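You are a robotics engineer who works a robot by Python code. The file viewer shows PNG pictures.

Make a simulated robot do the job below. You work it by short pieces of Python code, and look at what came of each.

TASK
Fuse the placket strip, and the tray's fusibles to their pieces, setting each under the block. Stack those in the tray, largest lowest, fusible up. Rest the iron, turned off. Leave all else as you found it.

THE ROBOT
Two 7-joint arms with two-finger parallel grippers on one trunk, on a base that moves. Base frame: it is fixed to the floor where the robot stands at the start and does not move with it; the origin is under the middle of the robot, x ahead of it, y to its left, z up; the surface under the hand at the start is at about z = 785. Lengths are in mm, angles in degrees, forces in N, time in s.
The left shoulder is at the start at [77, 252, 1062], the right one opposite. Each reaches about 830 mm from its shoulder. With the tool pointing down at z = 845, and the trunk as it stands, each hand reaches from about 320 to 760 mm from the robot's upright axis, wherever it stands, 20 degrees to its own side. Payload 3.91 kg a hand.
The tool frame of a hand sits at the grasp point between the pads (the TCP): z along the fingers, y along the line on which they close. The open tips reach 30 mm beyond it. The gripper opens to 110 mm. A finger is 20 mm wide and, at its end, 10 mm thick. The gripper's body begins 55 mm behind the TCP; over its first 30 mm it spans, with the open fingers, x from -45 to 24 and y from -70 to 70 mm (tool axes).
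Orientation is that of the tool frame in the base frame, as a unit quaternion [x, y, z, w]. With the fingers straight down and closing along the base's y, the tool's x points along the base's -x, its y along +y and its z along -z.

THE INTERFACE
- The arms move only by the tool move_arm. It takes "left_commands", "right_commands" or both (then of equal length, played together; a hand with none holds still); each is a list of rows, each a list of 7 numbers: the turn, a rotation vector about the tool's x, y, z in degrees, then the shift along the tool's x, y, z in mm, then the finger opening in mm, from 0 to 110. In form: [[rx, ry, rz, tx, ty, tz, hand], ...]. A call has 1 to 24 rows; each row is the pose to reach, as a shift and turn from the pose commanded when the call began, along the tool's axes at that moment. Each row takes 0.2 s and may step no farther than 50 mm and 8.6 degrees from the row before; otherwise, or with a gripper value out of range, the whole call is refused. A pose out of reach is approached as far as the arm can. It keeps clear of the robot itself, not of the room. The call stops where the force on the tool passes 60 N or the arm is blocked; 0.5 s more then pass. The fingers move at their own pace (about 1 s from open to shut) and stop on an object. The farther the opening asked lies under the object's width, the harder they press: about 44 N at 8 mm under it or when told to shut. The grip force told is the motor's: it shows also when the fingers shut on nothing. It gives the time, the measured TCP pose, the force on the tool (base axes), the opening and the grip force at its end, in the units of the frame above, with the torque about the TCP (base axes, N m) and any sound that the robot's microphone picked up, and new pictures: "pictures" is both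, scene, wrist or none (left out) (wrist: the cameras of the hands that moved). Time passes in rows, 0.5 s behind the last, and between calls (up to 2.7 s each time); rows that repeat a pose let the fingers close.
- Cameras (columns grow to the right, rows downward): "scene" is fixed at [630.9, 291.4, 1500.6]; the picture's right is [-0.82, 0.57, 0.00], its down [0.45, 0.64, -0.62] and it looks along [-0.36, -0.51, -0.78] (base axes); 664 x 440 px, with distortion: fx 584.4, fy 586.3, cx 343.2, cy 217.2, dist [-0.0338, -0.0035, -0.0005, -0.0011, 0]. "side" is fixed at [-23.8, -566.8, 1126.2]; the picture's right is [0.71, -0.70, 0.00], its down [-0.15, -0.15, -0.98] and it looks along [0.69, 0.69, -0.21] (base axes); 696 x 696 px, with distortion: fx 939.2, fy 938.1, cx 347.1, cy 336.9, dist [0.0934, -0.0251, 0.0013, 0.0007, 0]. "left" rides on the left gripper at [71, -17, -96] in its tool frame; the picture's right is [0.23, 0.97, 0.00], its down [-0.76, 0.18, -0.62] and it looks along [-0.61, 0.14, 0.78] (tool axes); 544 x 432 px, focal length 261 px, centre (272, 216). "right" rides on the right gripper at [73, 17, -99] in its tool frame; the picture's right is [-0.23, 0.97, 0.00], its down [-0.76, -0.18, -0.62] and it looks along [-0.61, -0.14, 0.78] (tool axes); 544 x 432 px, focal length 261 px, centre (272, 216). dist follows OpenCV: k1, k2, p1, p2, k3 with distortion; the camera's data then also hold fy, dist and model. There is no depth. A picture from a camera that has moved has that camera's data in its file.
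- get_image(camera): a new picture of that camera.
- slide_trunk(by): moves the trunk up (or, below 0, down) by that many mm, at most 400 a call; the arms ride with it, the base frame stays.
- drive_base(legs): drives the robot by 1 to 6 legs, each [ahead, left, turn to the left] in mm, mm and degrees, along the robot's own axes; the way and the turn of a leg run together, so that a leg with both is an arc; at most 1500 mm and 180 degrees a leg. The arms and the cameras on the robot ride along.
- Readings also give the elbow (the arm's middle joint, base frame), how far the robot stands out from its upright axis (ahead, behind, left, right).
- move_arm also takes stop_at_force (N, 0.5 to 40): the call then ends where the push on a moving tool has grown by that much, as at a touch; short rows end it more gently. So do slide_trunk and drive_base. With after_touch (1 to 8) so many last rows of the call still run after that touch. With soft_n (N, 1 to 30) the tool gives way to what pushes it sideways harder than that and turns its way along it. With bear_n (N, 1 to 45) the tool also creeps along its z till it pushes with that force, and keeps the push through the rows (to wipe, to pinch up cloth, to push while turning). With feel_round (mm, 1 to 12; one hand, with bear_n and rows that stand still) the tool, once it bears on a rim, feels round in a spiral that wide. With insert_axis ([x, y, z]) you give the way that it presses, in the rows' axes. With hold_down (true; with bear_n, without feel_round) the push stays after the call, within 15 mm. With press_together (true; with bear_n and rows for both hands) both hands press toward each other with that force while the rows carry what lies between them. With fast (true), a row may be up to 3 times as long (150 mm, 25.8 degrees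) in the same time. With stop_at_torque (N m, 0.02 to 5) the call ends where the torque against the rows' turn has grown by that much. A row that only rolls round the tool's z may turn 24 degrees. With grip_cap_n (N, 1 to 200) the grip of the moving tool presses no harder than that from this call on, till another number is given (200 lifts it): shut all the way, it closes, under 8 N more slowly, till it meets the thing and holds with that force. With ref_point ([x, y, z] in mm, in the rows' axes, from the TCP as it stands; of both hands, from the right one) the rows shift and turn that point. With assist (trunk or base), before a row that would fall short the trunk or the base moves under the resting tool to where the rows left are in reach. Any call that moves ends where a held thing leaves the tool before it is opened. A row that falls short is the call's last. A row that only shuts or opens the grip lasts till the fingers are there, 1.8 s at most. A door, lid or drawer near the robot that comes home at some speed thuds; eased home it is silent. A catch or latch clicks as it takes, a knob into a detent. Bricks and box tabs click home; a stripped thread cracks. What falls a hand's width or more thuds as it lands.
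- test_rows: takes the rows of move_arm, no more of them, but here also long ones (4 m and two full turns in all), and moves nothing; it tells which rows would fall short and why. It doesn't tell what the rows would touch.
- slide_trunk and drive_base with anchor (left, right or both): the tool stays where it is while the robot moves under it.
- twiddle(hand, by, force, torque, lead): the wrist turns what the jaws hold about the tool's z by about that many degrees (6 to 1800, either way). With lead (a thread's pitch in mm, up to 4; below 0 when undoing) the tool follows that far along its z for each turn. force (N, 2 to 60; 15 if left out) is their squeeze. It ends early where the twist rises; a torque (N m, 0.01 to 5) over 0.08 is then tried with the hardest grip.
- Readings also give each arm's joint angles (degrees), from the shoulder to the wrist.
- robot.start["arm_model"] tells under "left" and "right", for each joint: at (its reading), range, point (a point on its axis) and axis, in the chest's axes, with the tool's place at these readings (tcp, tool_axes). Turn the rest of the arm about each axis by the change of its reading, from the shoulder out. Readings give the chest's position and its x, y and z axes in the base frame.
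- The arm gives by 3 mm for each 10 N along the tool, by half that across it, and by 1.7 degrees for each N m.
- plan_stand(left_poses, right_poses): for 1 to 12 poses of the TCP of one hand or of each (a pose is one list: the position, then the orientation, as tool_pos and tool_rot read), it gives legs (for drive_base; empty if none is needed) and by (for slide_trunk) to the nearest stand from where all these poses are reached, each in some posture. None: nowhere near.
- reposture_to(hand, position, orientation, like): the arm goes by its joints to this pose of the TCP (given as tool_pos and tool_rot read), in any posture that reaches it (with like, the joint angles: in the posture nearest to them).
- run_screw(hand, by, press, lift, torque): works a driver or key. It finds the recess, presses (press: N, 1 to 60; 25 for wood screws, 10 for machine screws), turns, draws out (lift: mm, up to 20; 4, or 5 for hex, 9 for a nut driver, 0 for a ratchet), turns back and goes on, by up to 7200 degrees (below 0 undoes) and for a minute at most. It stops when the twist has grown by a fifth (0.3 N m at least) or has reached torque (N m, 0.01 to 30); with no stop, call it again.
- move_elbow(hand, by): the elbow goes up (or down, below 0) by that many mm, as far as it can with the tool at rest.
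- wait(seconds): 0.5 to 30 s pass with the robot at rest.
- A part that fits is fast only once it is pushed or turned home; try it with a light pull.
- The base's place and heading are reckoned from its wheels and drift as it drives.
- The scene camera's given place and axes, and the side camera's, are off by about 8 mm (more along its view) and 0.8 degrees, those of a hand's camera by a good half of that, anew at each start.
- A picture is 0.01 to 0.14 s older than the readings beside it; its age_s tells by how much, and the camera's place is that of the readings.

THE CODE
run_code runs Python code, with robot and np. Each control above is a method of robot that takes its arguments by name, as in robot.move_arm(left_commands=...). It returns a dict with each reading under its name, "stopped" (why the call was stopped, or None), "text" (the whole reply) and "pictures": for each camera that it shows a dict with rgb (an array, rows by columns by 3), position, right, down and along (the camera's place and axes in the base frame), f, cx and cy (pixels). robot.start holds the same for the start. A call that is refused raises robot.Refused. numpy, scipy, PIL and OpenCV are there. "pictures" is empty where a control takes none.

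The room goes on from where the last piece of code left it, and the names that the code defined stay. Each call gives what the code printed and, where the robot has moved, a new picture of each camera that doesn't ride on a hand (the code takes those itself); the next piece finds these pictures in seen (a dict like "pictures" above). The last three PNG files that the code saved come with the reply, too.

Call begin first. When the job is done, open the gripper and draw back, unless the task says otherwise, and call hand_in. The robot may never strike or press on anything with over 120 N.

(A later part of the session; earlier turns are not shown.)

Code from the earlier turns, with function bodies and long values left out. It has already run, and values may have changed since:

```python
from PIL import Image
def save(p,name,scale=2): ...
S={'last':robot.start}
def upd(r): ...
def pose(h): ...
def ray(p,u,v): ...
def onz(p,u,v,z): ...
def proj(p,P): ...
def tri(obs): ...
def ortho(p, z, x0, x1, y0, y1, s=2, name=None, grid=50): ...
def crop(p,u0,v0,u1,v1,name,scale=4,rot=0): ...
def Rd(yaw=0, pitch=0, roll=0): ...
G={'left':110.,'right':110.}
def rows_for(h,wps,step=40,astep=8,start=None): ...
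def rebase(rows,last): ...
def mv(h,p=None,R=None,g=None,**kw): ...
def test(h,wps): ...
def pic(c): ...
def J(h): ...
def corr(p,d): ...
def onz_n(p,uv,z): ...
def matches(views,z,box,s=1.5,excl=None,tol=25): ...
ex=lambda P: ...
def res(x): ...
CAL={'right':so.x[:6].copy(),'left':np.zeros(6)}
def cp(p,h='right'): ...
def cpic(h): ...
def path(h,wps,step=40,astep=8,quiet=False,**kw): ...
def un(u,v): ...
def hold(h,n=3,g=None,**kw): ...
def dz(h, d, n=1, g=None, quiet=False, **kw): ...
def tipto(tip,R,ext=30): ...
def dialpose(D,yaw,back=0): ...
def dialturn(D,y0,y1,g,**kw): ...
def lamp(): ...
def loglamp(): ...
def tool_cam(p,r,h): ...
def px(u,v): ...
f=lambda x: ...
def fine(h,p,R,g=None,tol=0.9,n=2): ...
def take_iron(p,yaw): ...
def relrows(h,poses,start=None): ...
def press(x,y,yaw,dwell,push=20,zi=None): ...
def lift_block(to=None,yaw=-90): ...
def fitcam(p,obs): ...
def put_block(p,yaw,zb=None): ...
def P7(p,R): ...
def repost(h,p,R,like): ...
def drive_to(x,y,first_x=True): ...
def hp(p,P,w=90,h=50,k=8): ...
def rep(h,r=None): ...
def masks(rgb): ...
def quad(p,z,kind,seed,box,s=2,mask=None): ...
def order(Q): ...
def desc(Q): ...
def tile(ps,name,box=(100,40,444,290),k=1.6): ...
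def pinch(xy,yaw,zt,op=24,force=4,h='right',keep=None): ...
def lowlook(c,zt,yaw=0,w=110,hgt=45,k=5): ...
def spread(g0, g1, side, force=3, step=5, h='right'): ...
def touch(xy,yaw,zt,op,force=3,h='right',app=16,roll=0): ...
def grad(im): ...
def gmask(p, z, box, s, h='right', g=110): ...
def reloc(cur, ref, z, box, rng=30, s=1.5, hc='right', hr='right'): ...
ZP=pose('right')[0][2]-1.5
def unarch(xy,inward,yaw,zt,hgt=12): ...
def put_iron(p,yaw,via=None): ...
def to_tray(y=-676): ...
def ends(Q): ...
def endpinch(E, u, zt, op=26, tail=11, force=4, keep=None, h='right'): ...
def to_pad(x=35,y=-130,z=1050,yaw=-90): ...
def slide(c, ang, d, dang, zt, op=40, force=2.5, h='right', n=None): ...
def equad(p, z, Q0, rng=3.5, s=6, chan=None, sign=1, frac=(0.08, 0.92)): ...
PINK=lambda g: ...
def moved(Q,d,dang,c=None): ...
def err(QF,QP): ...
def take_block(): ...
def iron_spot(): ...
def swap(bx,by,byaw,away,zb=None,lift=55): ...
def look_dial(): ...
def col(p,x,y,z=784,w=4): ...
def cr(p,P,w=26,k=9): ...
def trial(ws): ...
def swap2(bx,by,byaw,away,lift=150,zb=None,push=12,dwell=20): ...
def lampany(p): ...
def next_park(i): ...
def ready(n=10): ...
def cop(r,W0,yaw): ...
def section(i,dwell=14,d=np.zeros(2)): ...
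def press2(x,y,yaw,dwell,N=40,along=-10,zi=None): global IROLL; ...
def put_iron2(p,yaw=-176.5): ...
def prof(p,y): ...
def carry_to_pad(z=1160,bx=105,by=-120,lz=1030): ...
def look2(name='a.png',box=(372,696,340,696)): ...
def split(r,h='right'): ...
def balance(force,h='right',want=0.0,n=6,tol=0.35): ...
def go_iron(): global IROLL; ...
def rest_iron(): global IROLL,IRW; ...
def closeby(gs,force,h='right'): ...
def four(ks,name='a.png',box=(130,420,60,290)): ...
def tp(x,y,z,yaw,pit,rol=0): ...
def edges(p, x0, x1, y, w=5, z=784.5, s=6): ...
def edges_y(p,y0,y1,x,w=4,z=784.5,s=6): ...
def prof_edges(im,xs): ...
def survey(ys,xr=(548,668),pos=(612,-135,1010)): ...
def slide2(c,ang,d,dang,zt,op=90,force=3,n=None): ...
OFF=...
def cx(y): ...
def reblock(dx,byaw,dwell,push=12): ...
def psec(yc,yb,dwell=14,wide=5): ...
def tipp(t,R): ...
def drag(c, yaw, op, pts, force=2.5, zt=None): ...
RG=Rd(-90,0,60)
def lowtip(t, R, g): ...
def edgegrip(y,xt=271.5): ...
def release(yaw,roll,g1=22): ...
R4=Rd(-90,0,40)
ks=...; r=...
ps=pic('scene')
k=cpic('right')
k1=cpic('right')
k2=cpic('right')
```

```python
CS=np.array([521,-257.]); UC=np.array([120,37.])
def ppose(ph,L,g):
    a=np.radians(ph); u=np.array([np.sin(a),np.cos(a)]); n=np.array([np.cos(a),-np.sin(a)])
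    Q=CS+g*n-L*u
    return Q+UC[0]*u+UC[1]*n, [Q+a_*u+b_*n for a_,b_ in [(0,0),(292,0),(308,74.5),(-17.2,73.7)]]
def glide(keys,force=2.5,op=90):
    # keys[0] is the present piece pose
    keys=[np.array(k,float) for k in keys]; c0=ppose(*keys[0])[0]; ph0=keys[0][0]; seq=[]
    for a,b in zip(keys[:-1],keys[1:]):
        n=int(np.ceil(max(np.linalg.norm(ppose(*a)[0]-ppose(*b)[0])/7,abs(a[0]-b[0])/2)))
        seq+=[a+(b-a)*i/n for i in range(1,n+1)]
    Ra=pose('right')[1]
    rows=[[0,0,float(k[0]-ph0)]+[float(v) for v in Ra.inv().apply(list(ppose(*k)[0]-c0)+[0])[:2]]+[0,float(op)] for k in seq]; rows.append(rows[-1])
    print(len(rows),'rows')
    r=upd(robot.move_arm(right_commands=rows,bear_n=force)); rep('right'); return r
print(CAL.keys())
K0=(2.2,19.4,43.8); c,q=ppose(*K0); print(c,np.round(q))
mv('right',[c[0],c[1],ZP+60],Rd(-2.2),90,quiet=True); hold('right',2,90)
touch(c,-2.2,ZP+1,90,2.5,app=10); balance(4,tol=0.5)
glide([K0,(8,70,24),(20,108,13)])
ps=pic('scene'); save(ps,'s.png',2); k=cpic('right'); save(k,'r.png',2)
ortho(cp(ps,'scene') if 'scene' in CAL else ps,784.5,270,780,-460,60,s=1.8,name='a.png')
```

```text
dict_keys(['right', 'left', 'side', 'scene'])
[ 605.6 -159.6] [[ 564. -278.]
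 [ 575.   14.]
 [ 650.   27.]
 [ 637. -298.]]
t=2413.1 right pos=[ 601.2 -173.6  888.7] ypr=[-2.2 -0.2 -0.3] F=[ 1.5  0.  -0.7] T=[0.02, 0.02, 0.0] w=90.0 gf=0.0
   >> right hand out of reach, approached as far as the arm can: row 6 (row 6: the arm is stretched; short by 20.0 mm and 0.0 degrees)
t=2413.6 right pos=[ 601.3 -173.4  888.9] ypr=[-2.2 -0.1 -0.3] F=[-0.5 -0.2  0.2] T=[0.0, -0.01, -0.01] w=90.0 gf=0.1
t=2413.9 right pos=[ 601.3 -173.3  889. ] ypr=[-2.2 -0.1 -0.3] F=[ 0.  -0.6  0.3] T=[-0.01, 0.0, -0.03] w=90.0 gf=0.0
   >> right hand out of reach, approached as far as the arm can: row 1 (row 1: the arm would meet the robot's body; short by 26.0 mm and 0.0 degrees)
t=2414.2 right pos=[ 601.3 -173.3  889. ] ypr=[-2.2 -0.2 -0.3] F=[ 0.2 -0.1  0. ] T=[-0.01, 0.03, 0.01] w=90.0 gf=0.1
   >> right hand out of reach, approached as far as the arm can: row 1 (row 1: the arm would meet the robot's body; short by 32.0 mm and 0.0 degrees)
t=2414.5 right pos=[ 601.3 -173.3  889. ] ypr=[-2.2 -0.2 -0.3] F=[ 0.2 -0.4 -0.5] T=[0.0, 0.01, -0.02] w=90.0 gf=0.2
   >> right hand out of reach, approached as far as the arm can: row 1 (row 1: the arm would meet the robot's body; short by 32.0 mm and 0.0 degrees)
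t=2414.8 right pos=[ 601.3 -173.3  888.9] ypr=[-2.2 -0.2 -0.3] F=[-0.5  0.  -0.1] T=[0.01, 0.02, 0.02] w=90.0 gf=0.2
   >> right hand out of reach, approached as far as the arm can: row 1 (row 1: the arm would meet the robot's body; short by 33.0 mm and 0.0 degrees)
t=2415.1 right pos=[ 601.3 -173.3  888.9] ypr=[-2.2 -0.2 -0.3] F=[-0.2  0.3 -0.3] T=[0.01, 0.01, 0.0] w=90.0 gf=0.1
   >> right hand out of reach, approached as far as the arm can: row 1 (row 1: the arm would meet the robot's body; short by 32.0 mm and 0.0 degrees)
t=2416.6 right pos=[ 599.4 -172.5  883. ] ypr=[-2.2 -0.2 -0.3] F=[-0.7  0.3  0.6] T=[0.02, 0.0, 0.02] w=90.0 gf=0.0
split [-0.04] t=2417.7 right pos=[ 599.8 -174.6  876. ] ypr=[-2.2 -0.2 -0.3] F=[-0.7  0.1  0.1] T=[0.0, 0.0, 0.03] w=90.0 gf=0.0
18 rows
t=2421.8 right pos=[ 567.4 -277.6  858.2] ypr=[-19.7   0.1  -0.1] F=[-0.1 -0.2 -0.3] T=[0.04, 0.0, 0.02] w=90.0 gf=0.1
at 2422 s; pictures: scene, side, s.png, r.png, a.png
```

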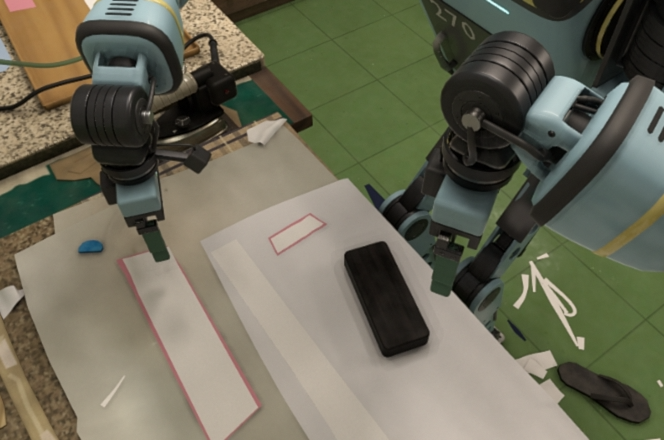

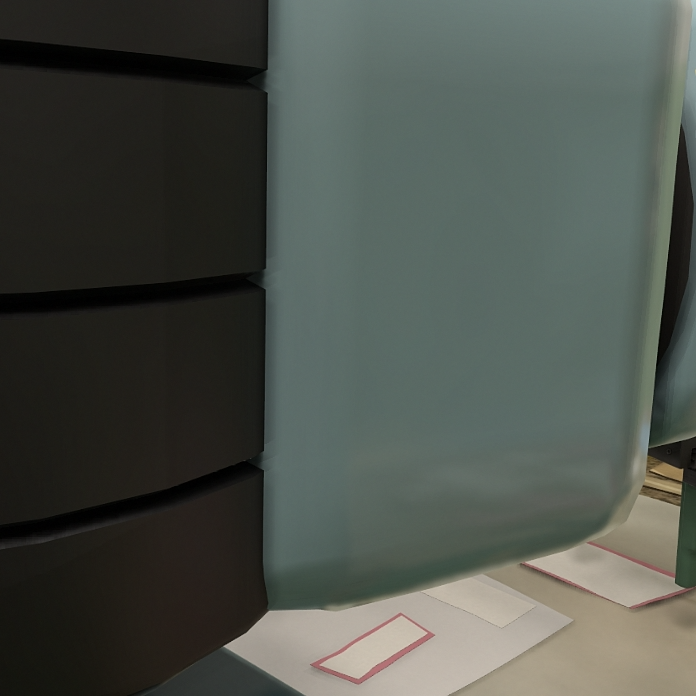

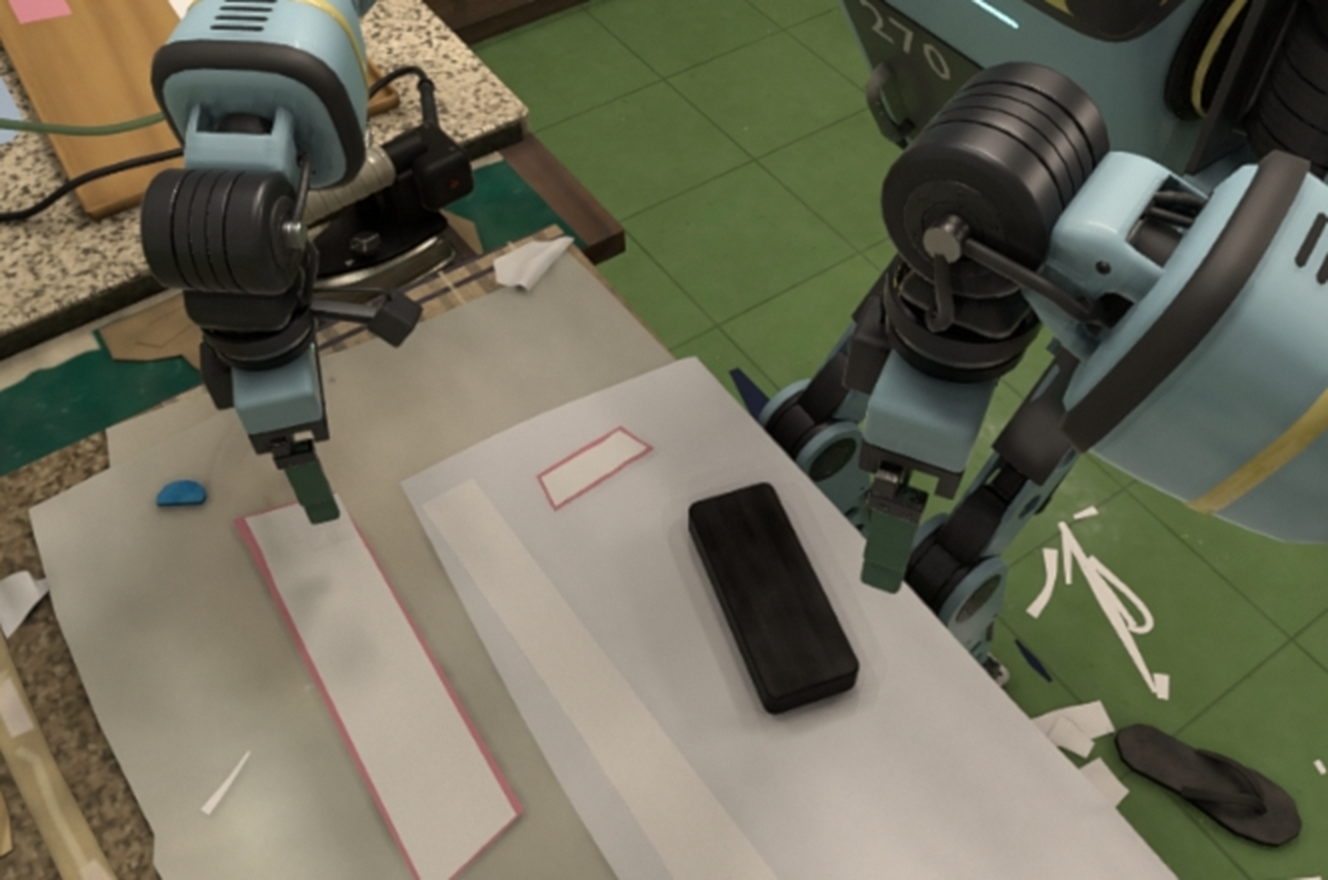

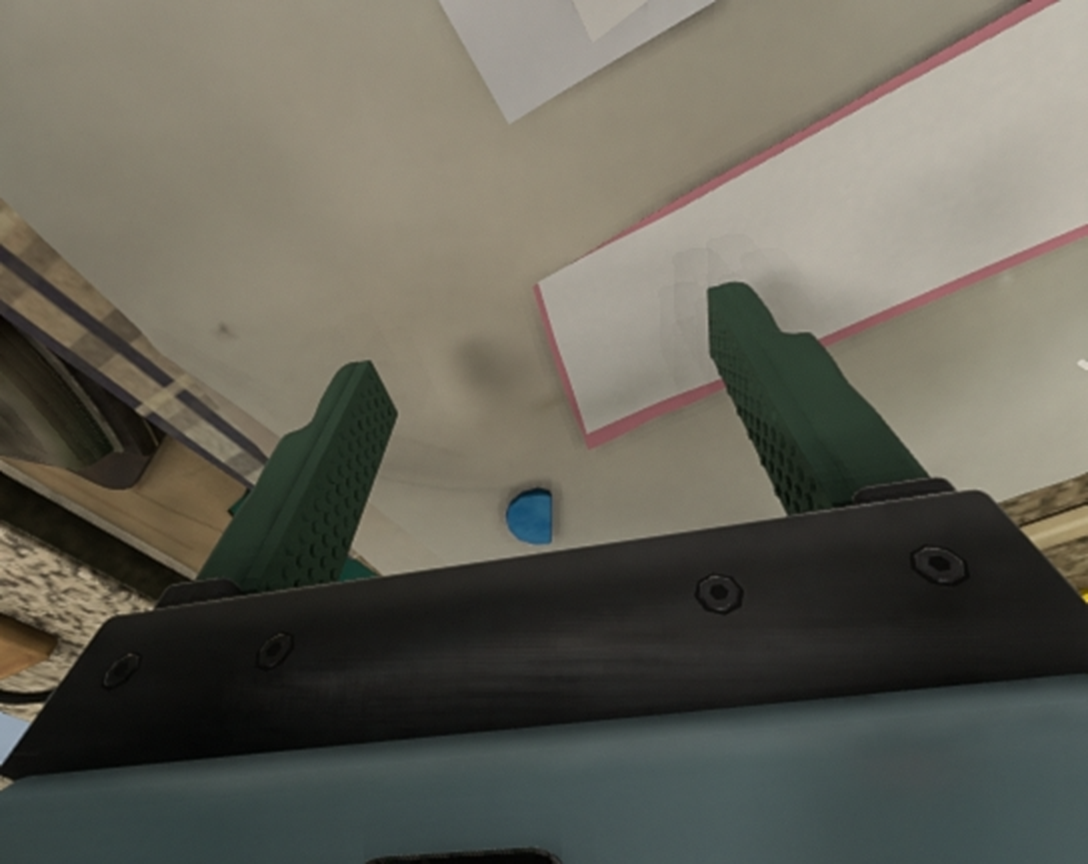

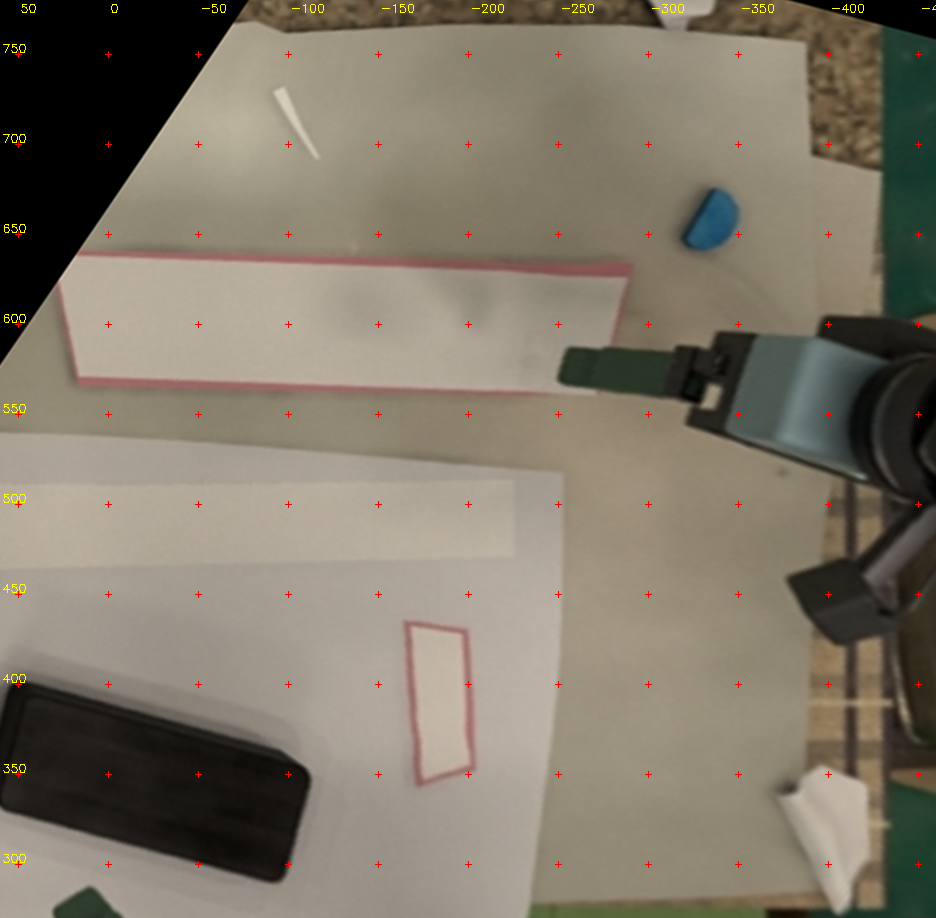

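```python
mv('right',[480,-270,1000],Rd(-10),90,quiet=True)
drive_to(42,-135)
r=mv('right',[612,-175,1030],Rd(0),110,quiet=True); k1=cpic('right')
ortho(k1,784.5,480,800,-420,60,s=2,name='a.png')
print(S['last']['robot x, y, heading'],pose('left')[0]); J('right')
```

```text
base [35.7, -137.1, 0.5] None
[35.7, -136.9, 0.5] [ 424.4  116.8 1010.8]
right [131.2, 11.2, -89.8, 69.7, -79.3, 96.4, -120.9] elbow [429.2, -422.6, 1182.2] chest [88.2, -136.7, 1118.9] base [35.7, -136.9, 0.5]
at 2426 s; pictures: scene, side, a.png
```

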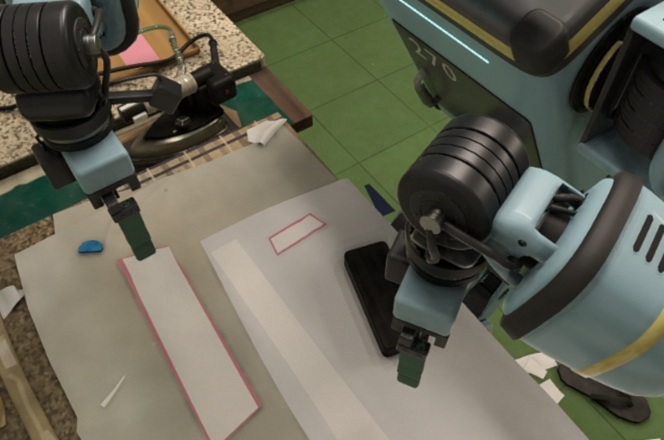

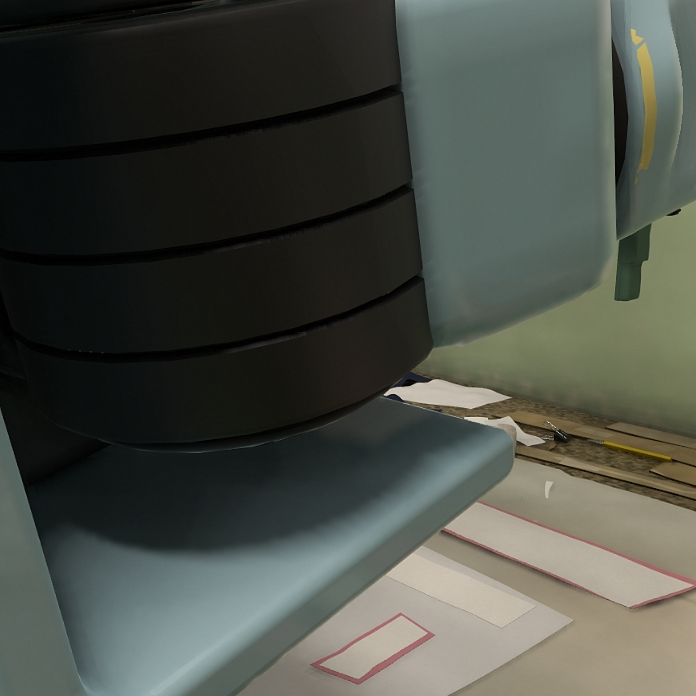

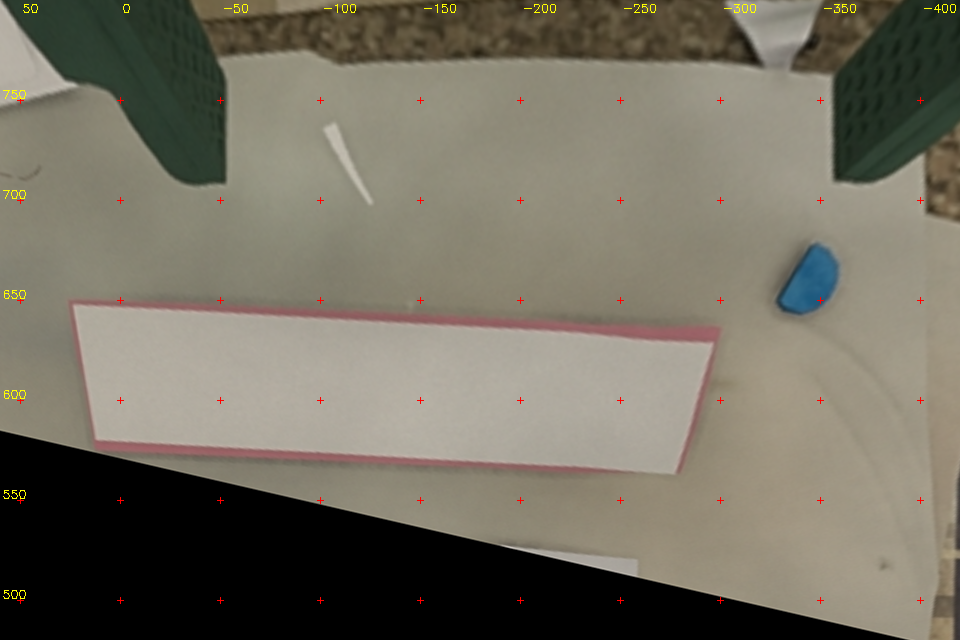

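```python
CS=np.array([520.3,-258.3])
keys=[K0,(20,108,13),(50,135,9),(78,168,6),(86,230,6),(90,259,7)]
mv('right',[605,-161,ZP+60],Rd(-2.2),90,quiet=True)
r=test('right',[(list(ppose(*k)[0])+[ZP],Rd(-k[0]),90) for k in keys])
if 'short' not in r['text'] or 'no row' in r['text'].lower() or True:
    pass
```

```text
every row is in reach
at 2428 s; pictures: scene, side
```

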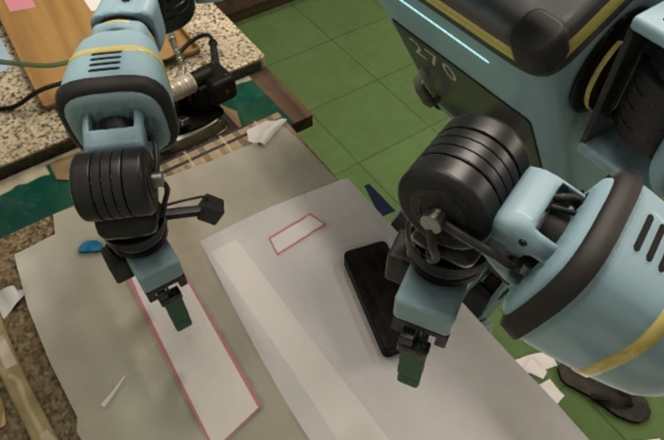

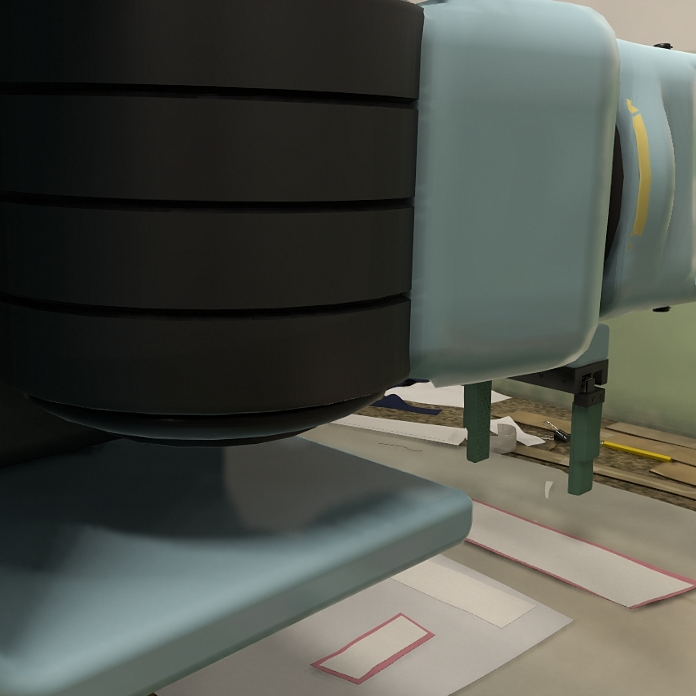

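```python
c,q=ppose(*K0)
touch(c,-2.2,ZP+1,90,2.5,app=10); balance(4,tol=0.5)
assert pose('right')[0][2]<ZP+4
glide([K0,(8,70,24),(20,108,13)])
def chk(key=None):
    ps=cp(pic('scene'),'scene'); k=cpic('right'); save(k,'r.png',1.6)
    im=ortho(ps,784.5,240,780,-460,60,s=1.6)
    Image.fromarray(im).save('a.png'); return k
k=chk()
```

```text
t=2432.9 right pos=[ 604.8 -159.9  817.6] ypr=[-2.1  0.5  0. ] F=[ 1.1 -0.3  2.7] T=[0.0, 0.02, 0.01] w=90.0 gf=0.0
split [0.2] t=2433.9 right pos=[ 604.8 -159.9  817.5] ypr=[-1.8  0.3 -0.1] F=[-0.9 -1.2  4.5] T=[0.01, 0.04, 0.03] w=90.0 gf=0.0
18 rows
t=2437.7 right pos=[ 571.3 -262.7  817.1] ypr=[-19.7   0.2   0.2] F=[0.8 1.4 3.1] T=[-0.04, 0.04, 0.0] w=89.9 gf=0.1
at 2438 s; pictures: scene, side, r.png, a.png
```

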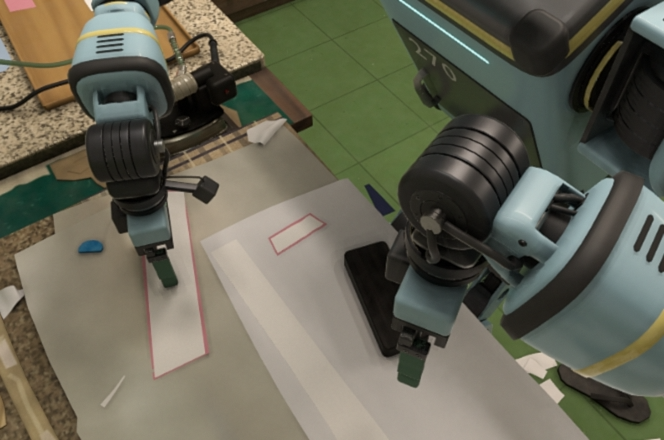

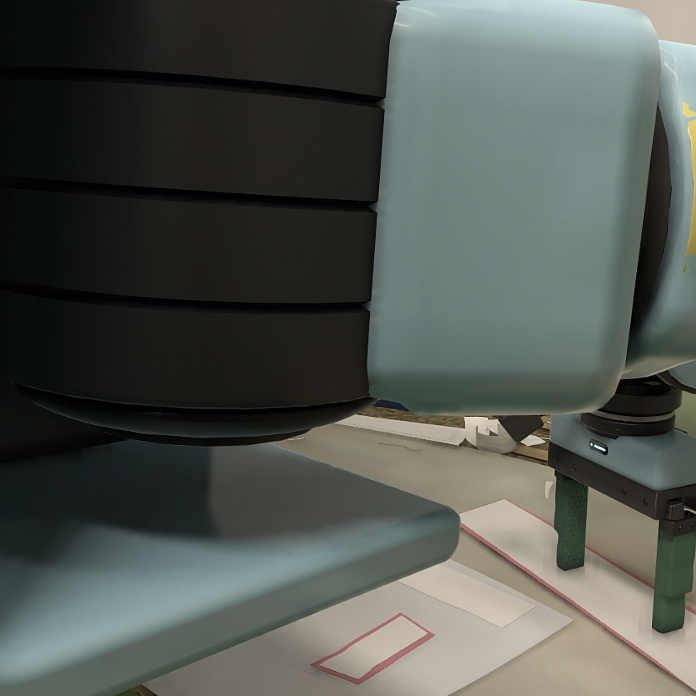

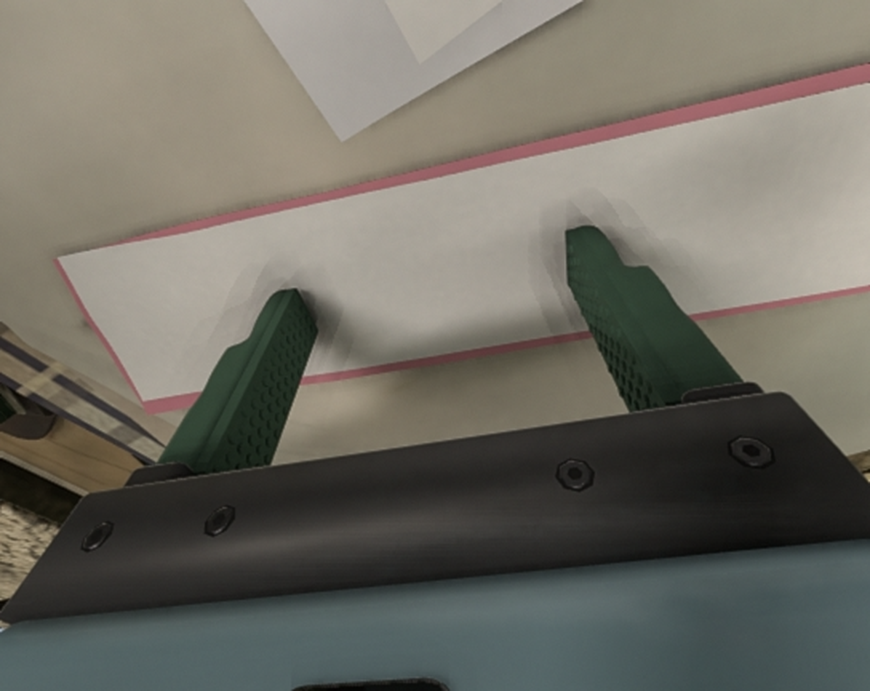

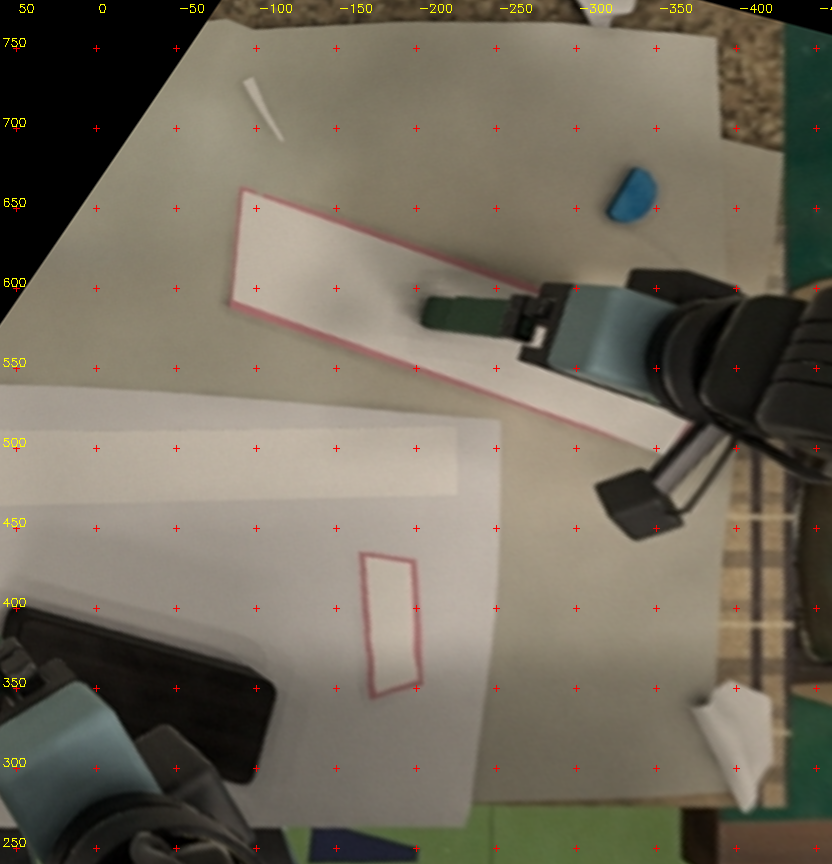

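```python
glide([(20,108,13),(35,118,9),(50,122,8),(62,132,7)]); k=chk()
```

```text
23 rows
t=2442.5 right pos=[ 531.7 -302.3  816.6] ypr=[-61.7   0.4   0.1] F=[0.  0.9 2.9] T=[-0.01, 0.02, 0.04] w=89.9 gf=0.0
at 2443 s; pictures: scene, side, r.png, a.png
```

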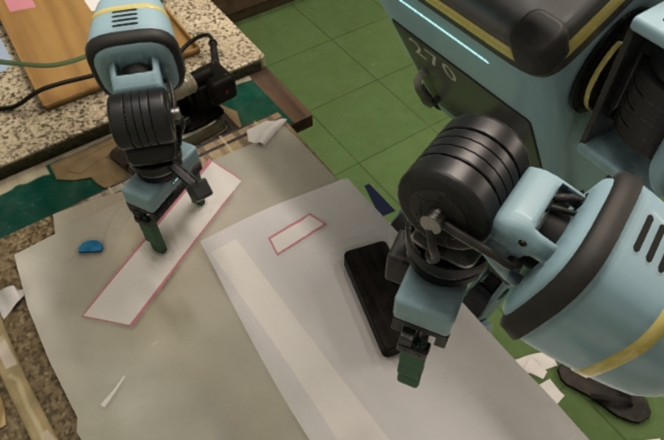

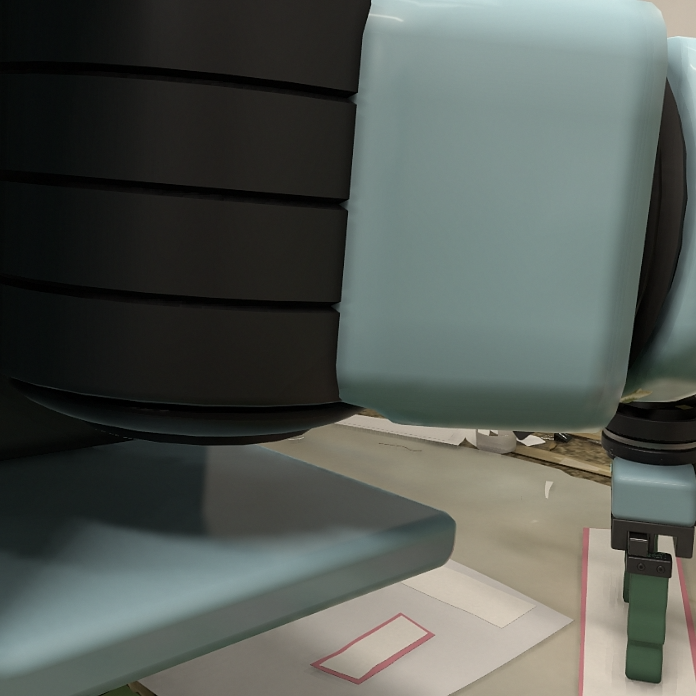

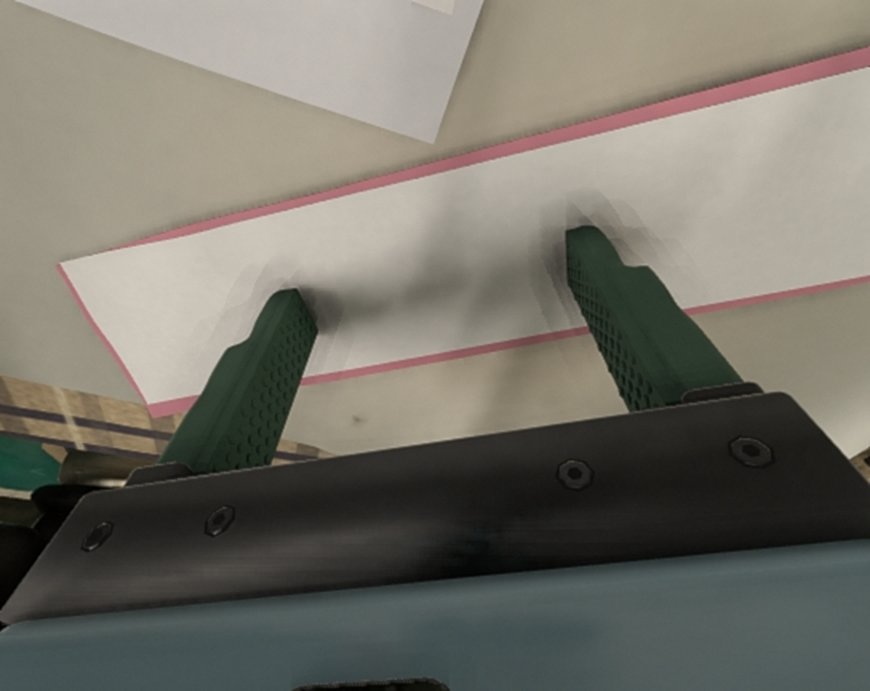

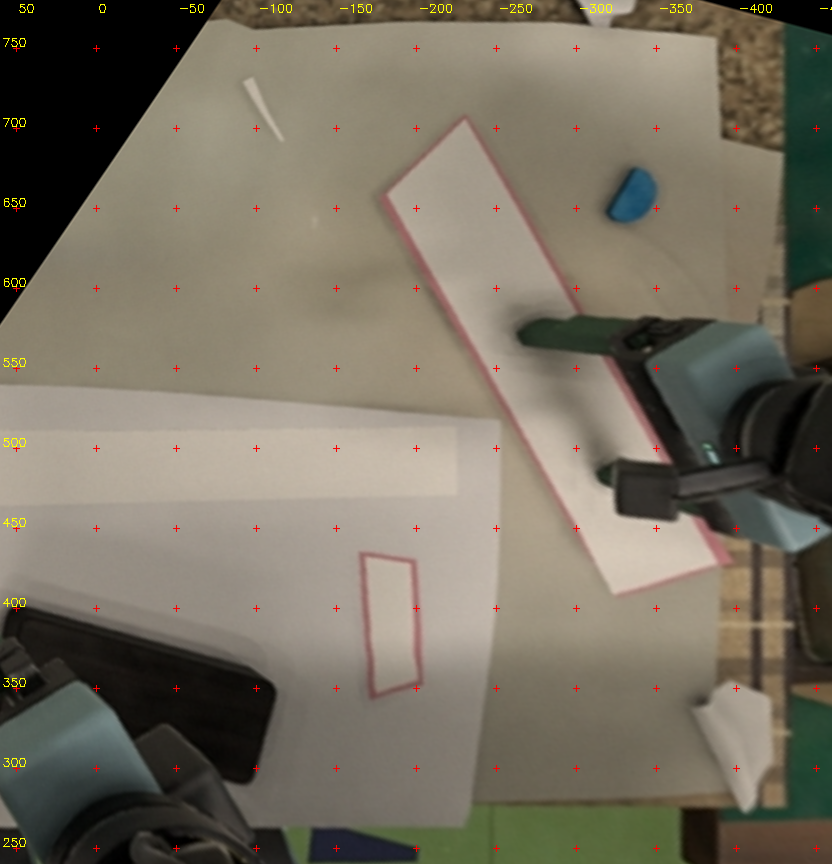

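```python
glide([(62,132,7),(72,150,7),(79,172,6.5),(84,200,6.5)]); k=chk()
```

```text
15 rows
t=2445.7 right pos=[ 446.1 -309.4  817.2] ypr=[-83.8   0.1   0.2] F=[ 1.5 -0.5  2.7] T=[-0.02, 0.06, 0.04] w=89.9 gf=0.0
at 2446 s; pictures: scene, side, r.png, a.png
```

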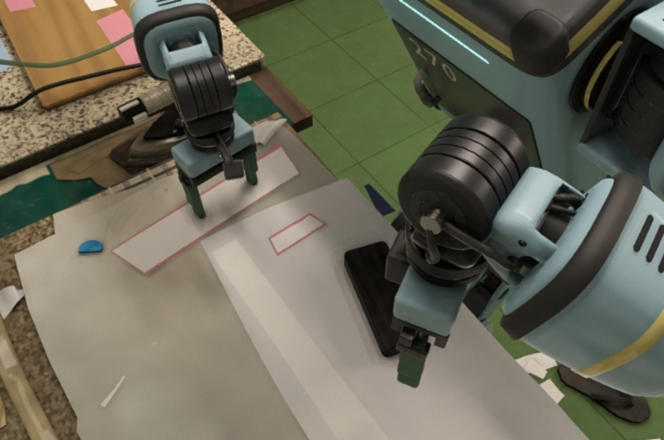

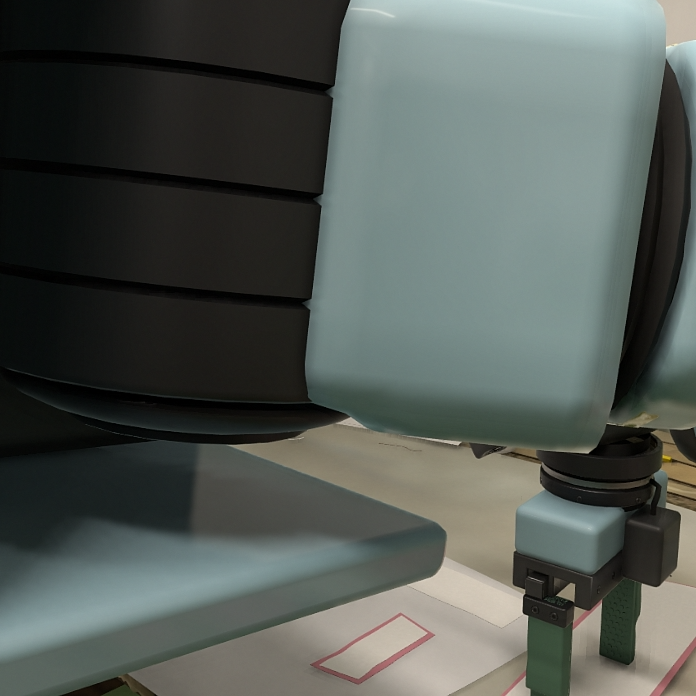

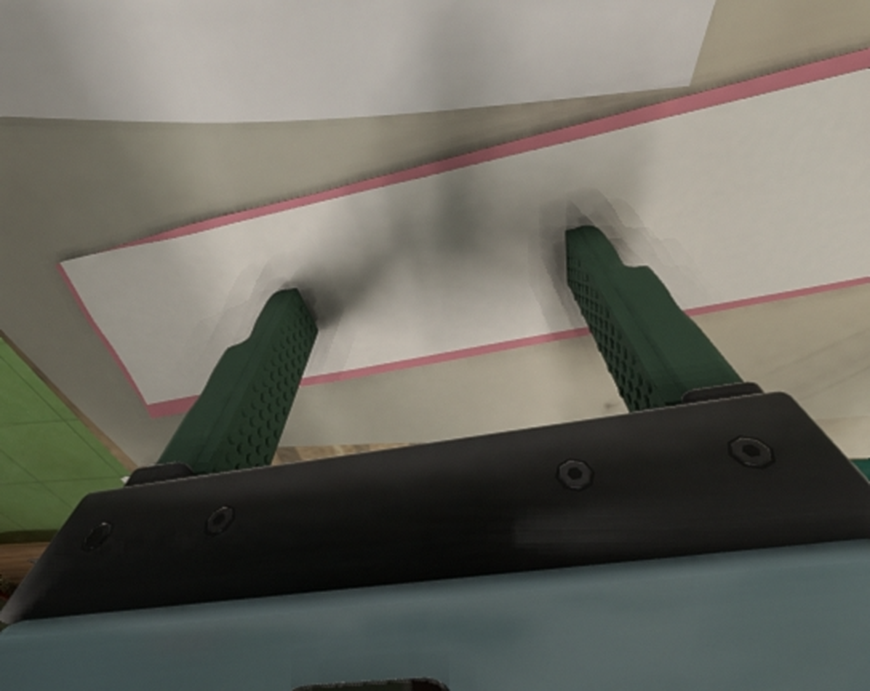

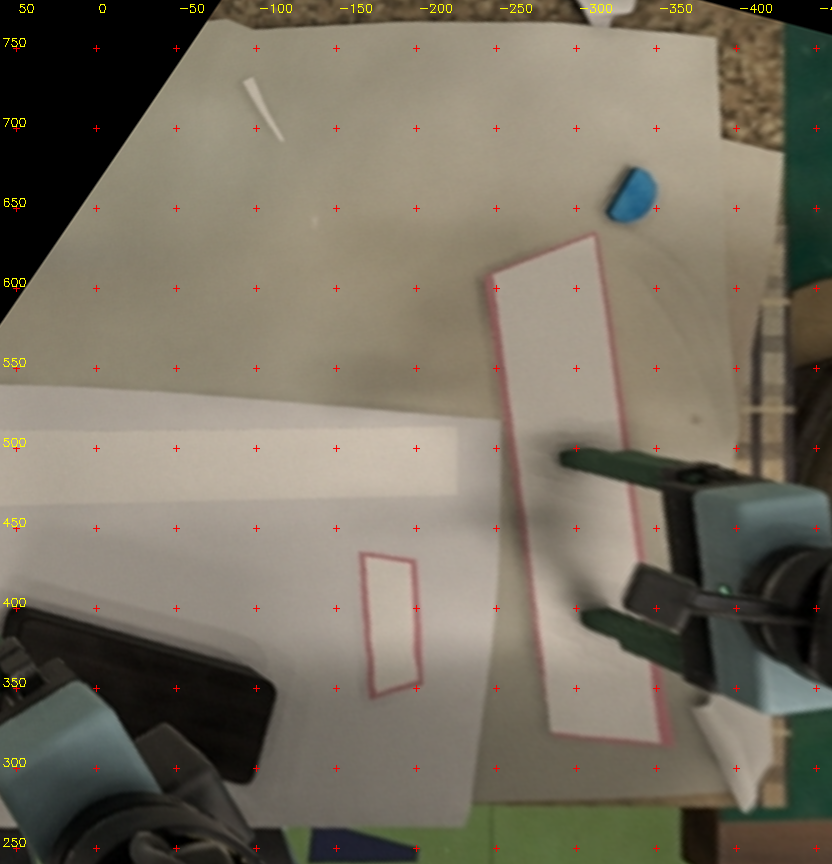

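```python
glide([(84,200,6.5),(88,228,8),(91,261,10)])
dz('right',4,2,quiet=True); dz('right',30,2,quiet=True)
mv('right',[400,-300,960],Rd(-90),90,quiet=True)
drive_to(-218,-232)
mv('right',[330,-290,960],Rd(-90),110,quiet=True); k=cpic('right'); save(k,'r.png',1.6)
ortho(k,784.5,200,600,-420,-140,s=2.4,name='a.png')
```

```text
12 rows
t=2448.3 right pos=[ 378.2 -302.3  816.3] ypr=[-90.7   0.2   0.2] F=[ 1.7 -0.7  4.7] T=[0.02, 0.17, 0.03] w=89.6 gf=0.1
base [-213.9, -227.7, 0.1] None
at 2456 s; pictures: scene, side, r.png, a.png
```

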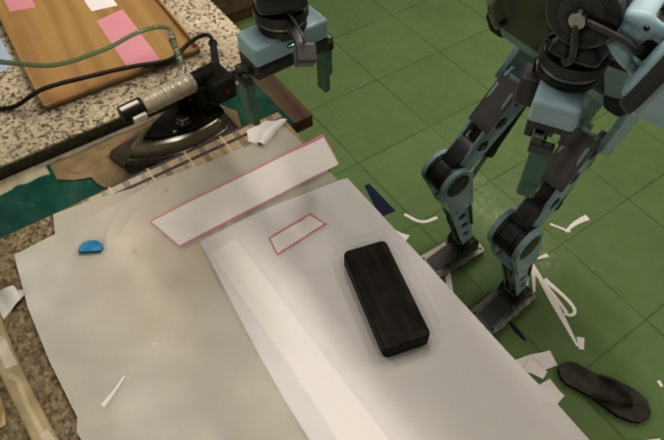

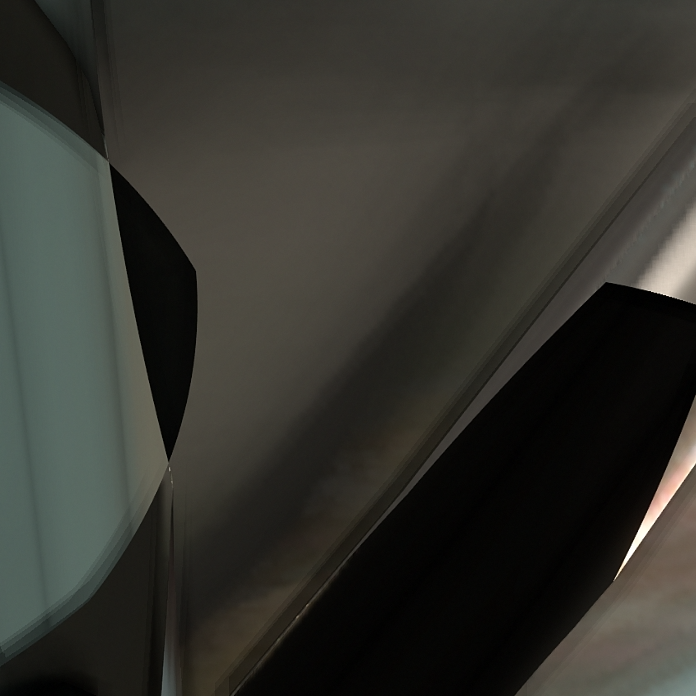

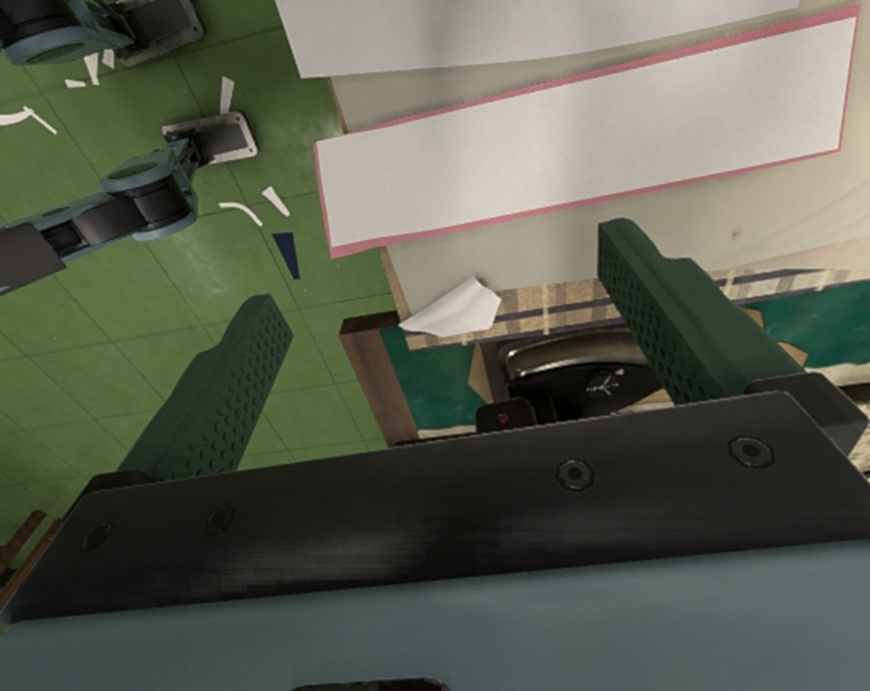

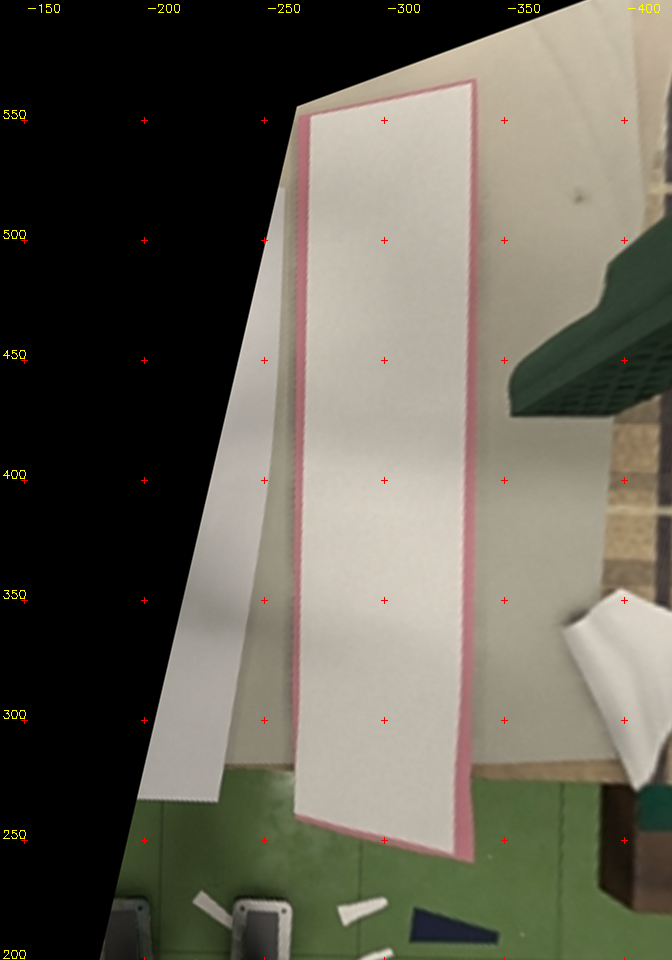

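```python
y=-300
mv('right',[270,y,930],Rd(-90,0,10),40,quiet=True)
r=path('right',[tipp([235,y,860],Rd(-90,0,30))+(40,),lowtip([224,y,775],RG,40),lowtip([232,y,762],RG,40)],step=25)
k=cpic('right'); save(k,'r.png',1.6); J('right')
```

```text
t=2458.9 right pos=[ 215.7 -299.2  794.7] ypr=[-90.    0.1  59.8] F=[-0.7 -0.4  0.3] T=[-0.04, 0.01, -0.03] w=39.4 gf=0.1
right [119.7, 5.9, -137.7, 126.0, -163.7, 98.6, 52.4] elbow [188.8, -490.9, 1087.3] chest [-163.4, -226.3, 1117.1] base [-213.9, -227.9, 0.1]
at 2459 s; pictures: scene, side, r.png
```

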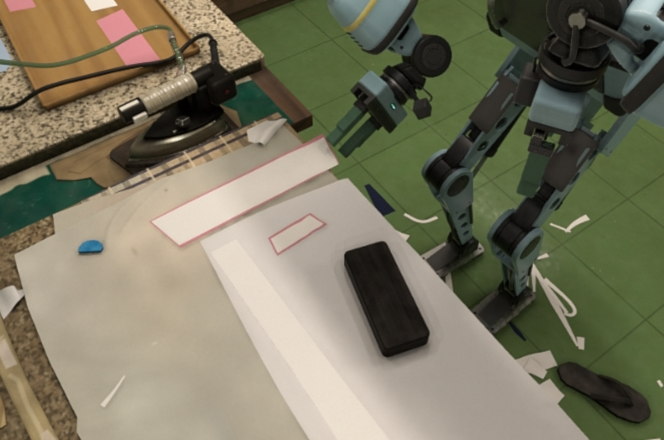

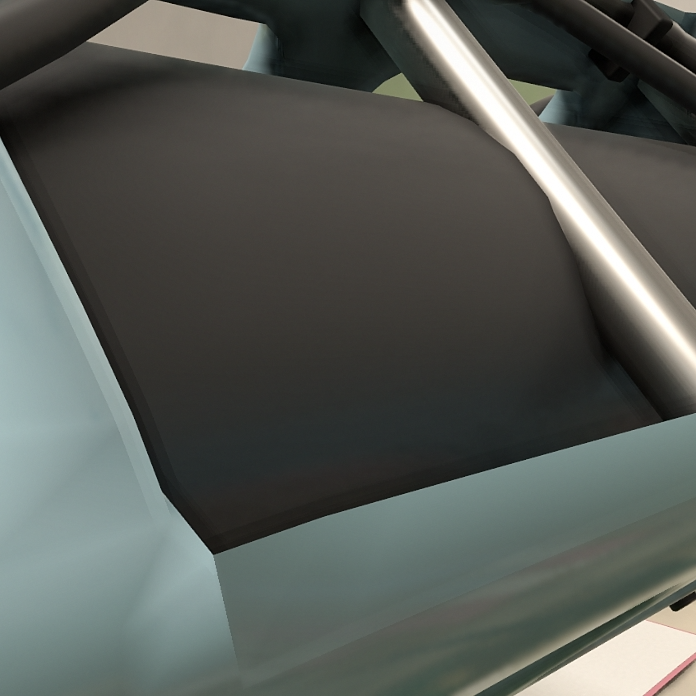

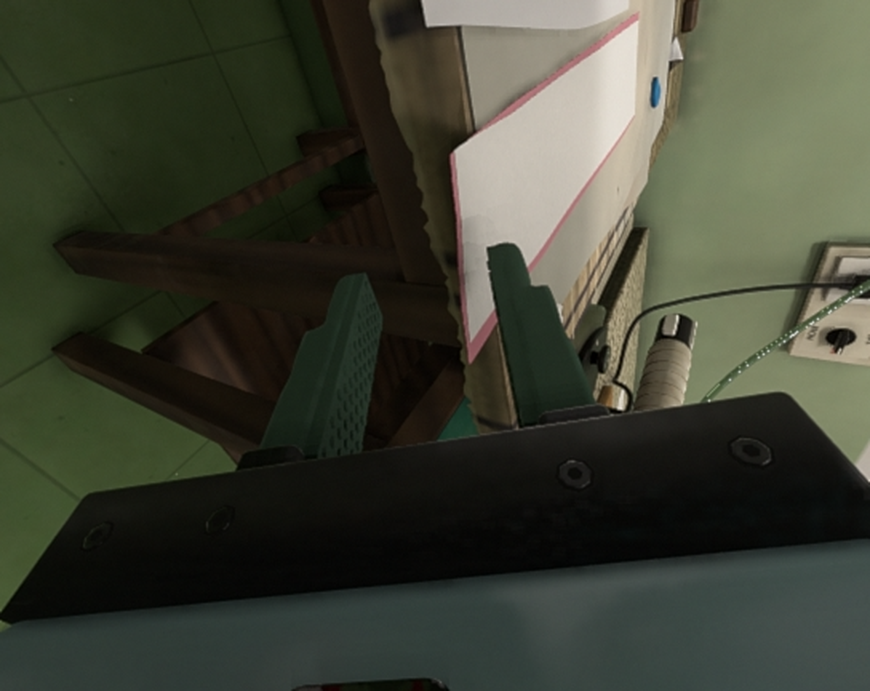

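```python
ks=edgegrip(y,xt=270.5)
if ks: Image.fromarray(np.hstack([k['rgb'] for k in ks])).save('r.png')
ps=pic('scene'); Image.fromarray(ps['rgb'][40:280,120:480]).resize((1080,720),Image.LANCZOS).save('s.png')
```

```text
t=2465.5 right pos=[ 246.3 -300.9  804.7] ypr=[-89.8  -0.4  60.4] F=[ 1.2 -0.9  4.8] T=[0.05, -0.19, -0.04] w=2.0 gf=43.9
at 2466 s; pictures: scene, side, r.png, s.png
```

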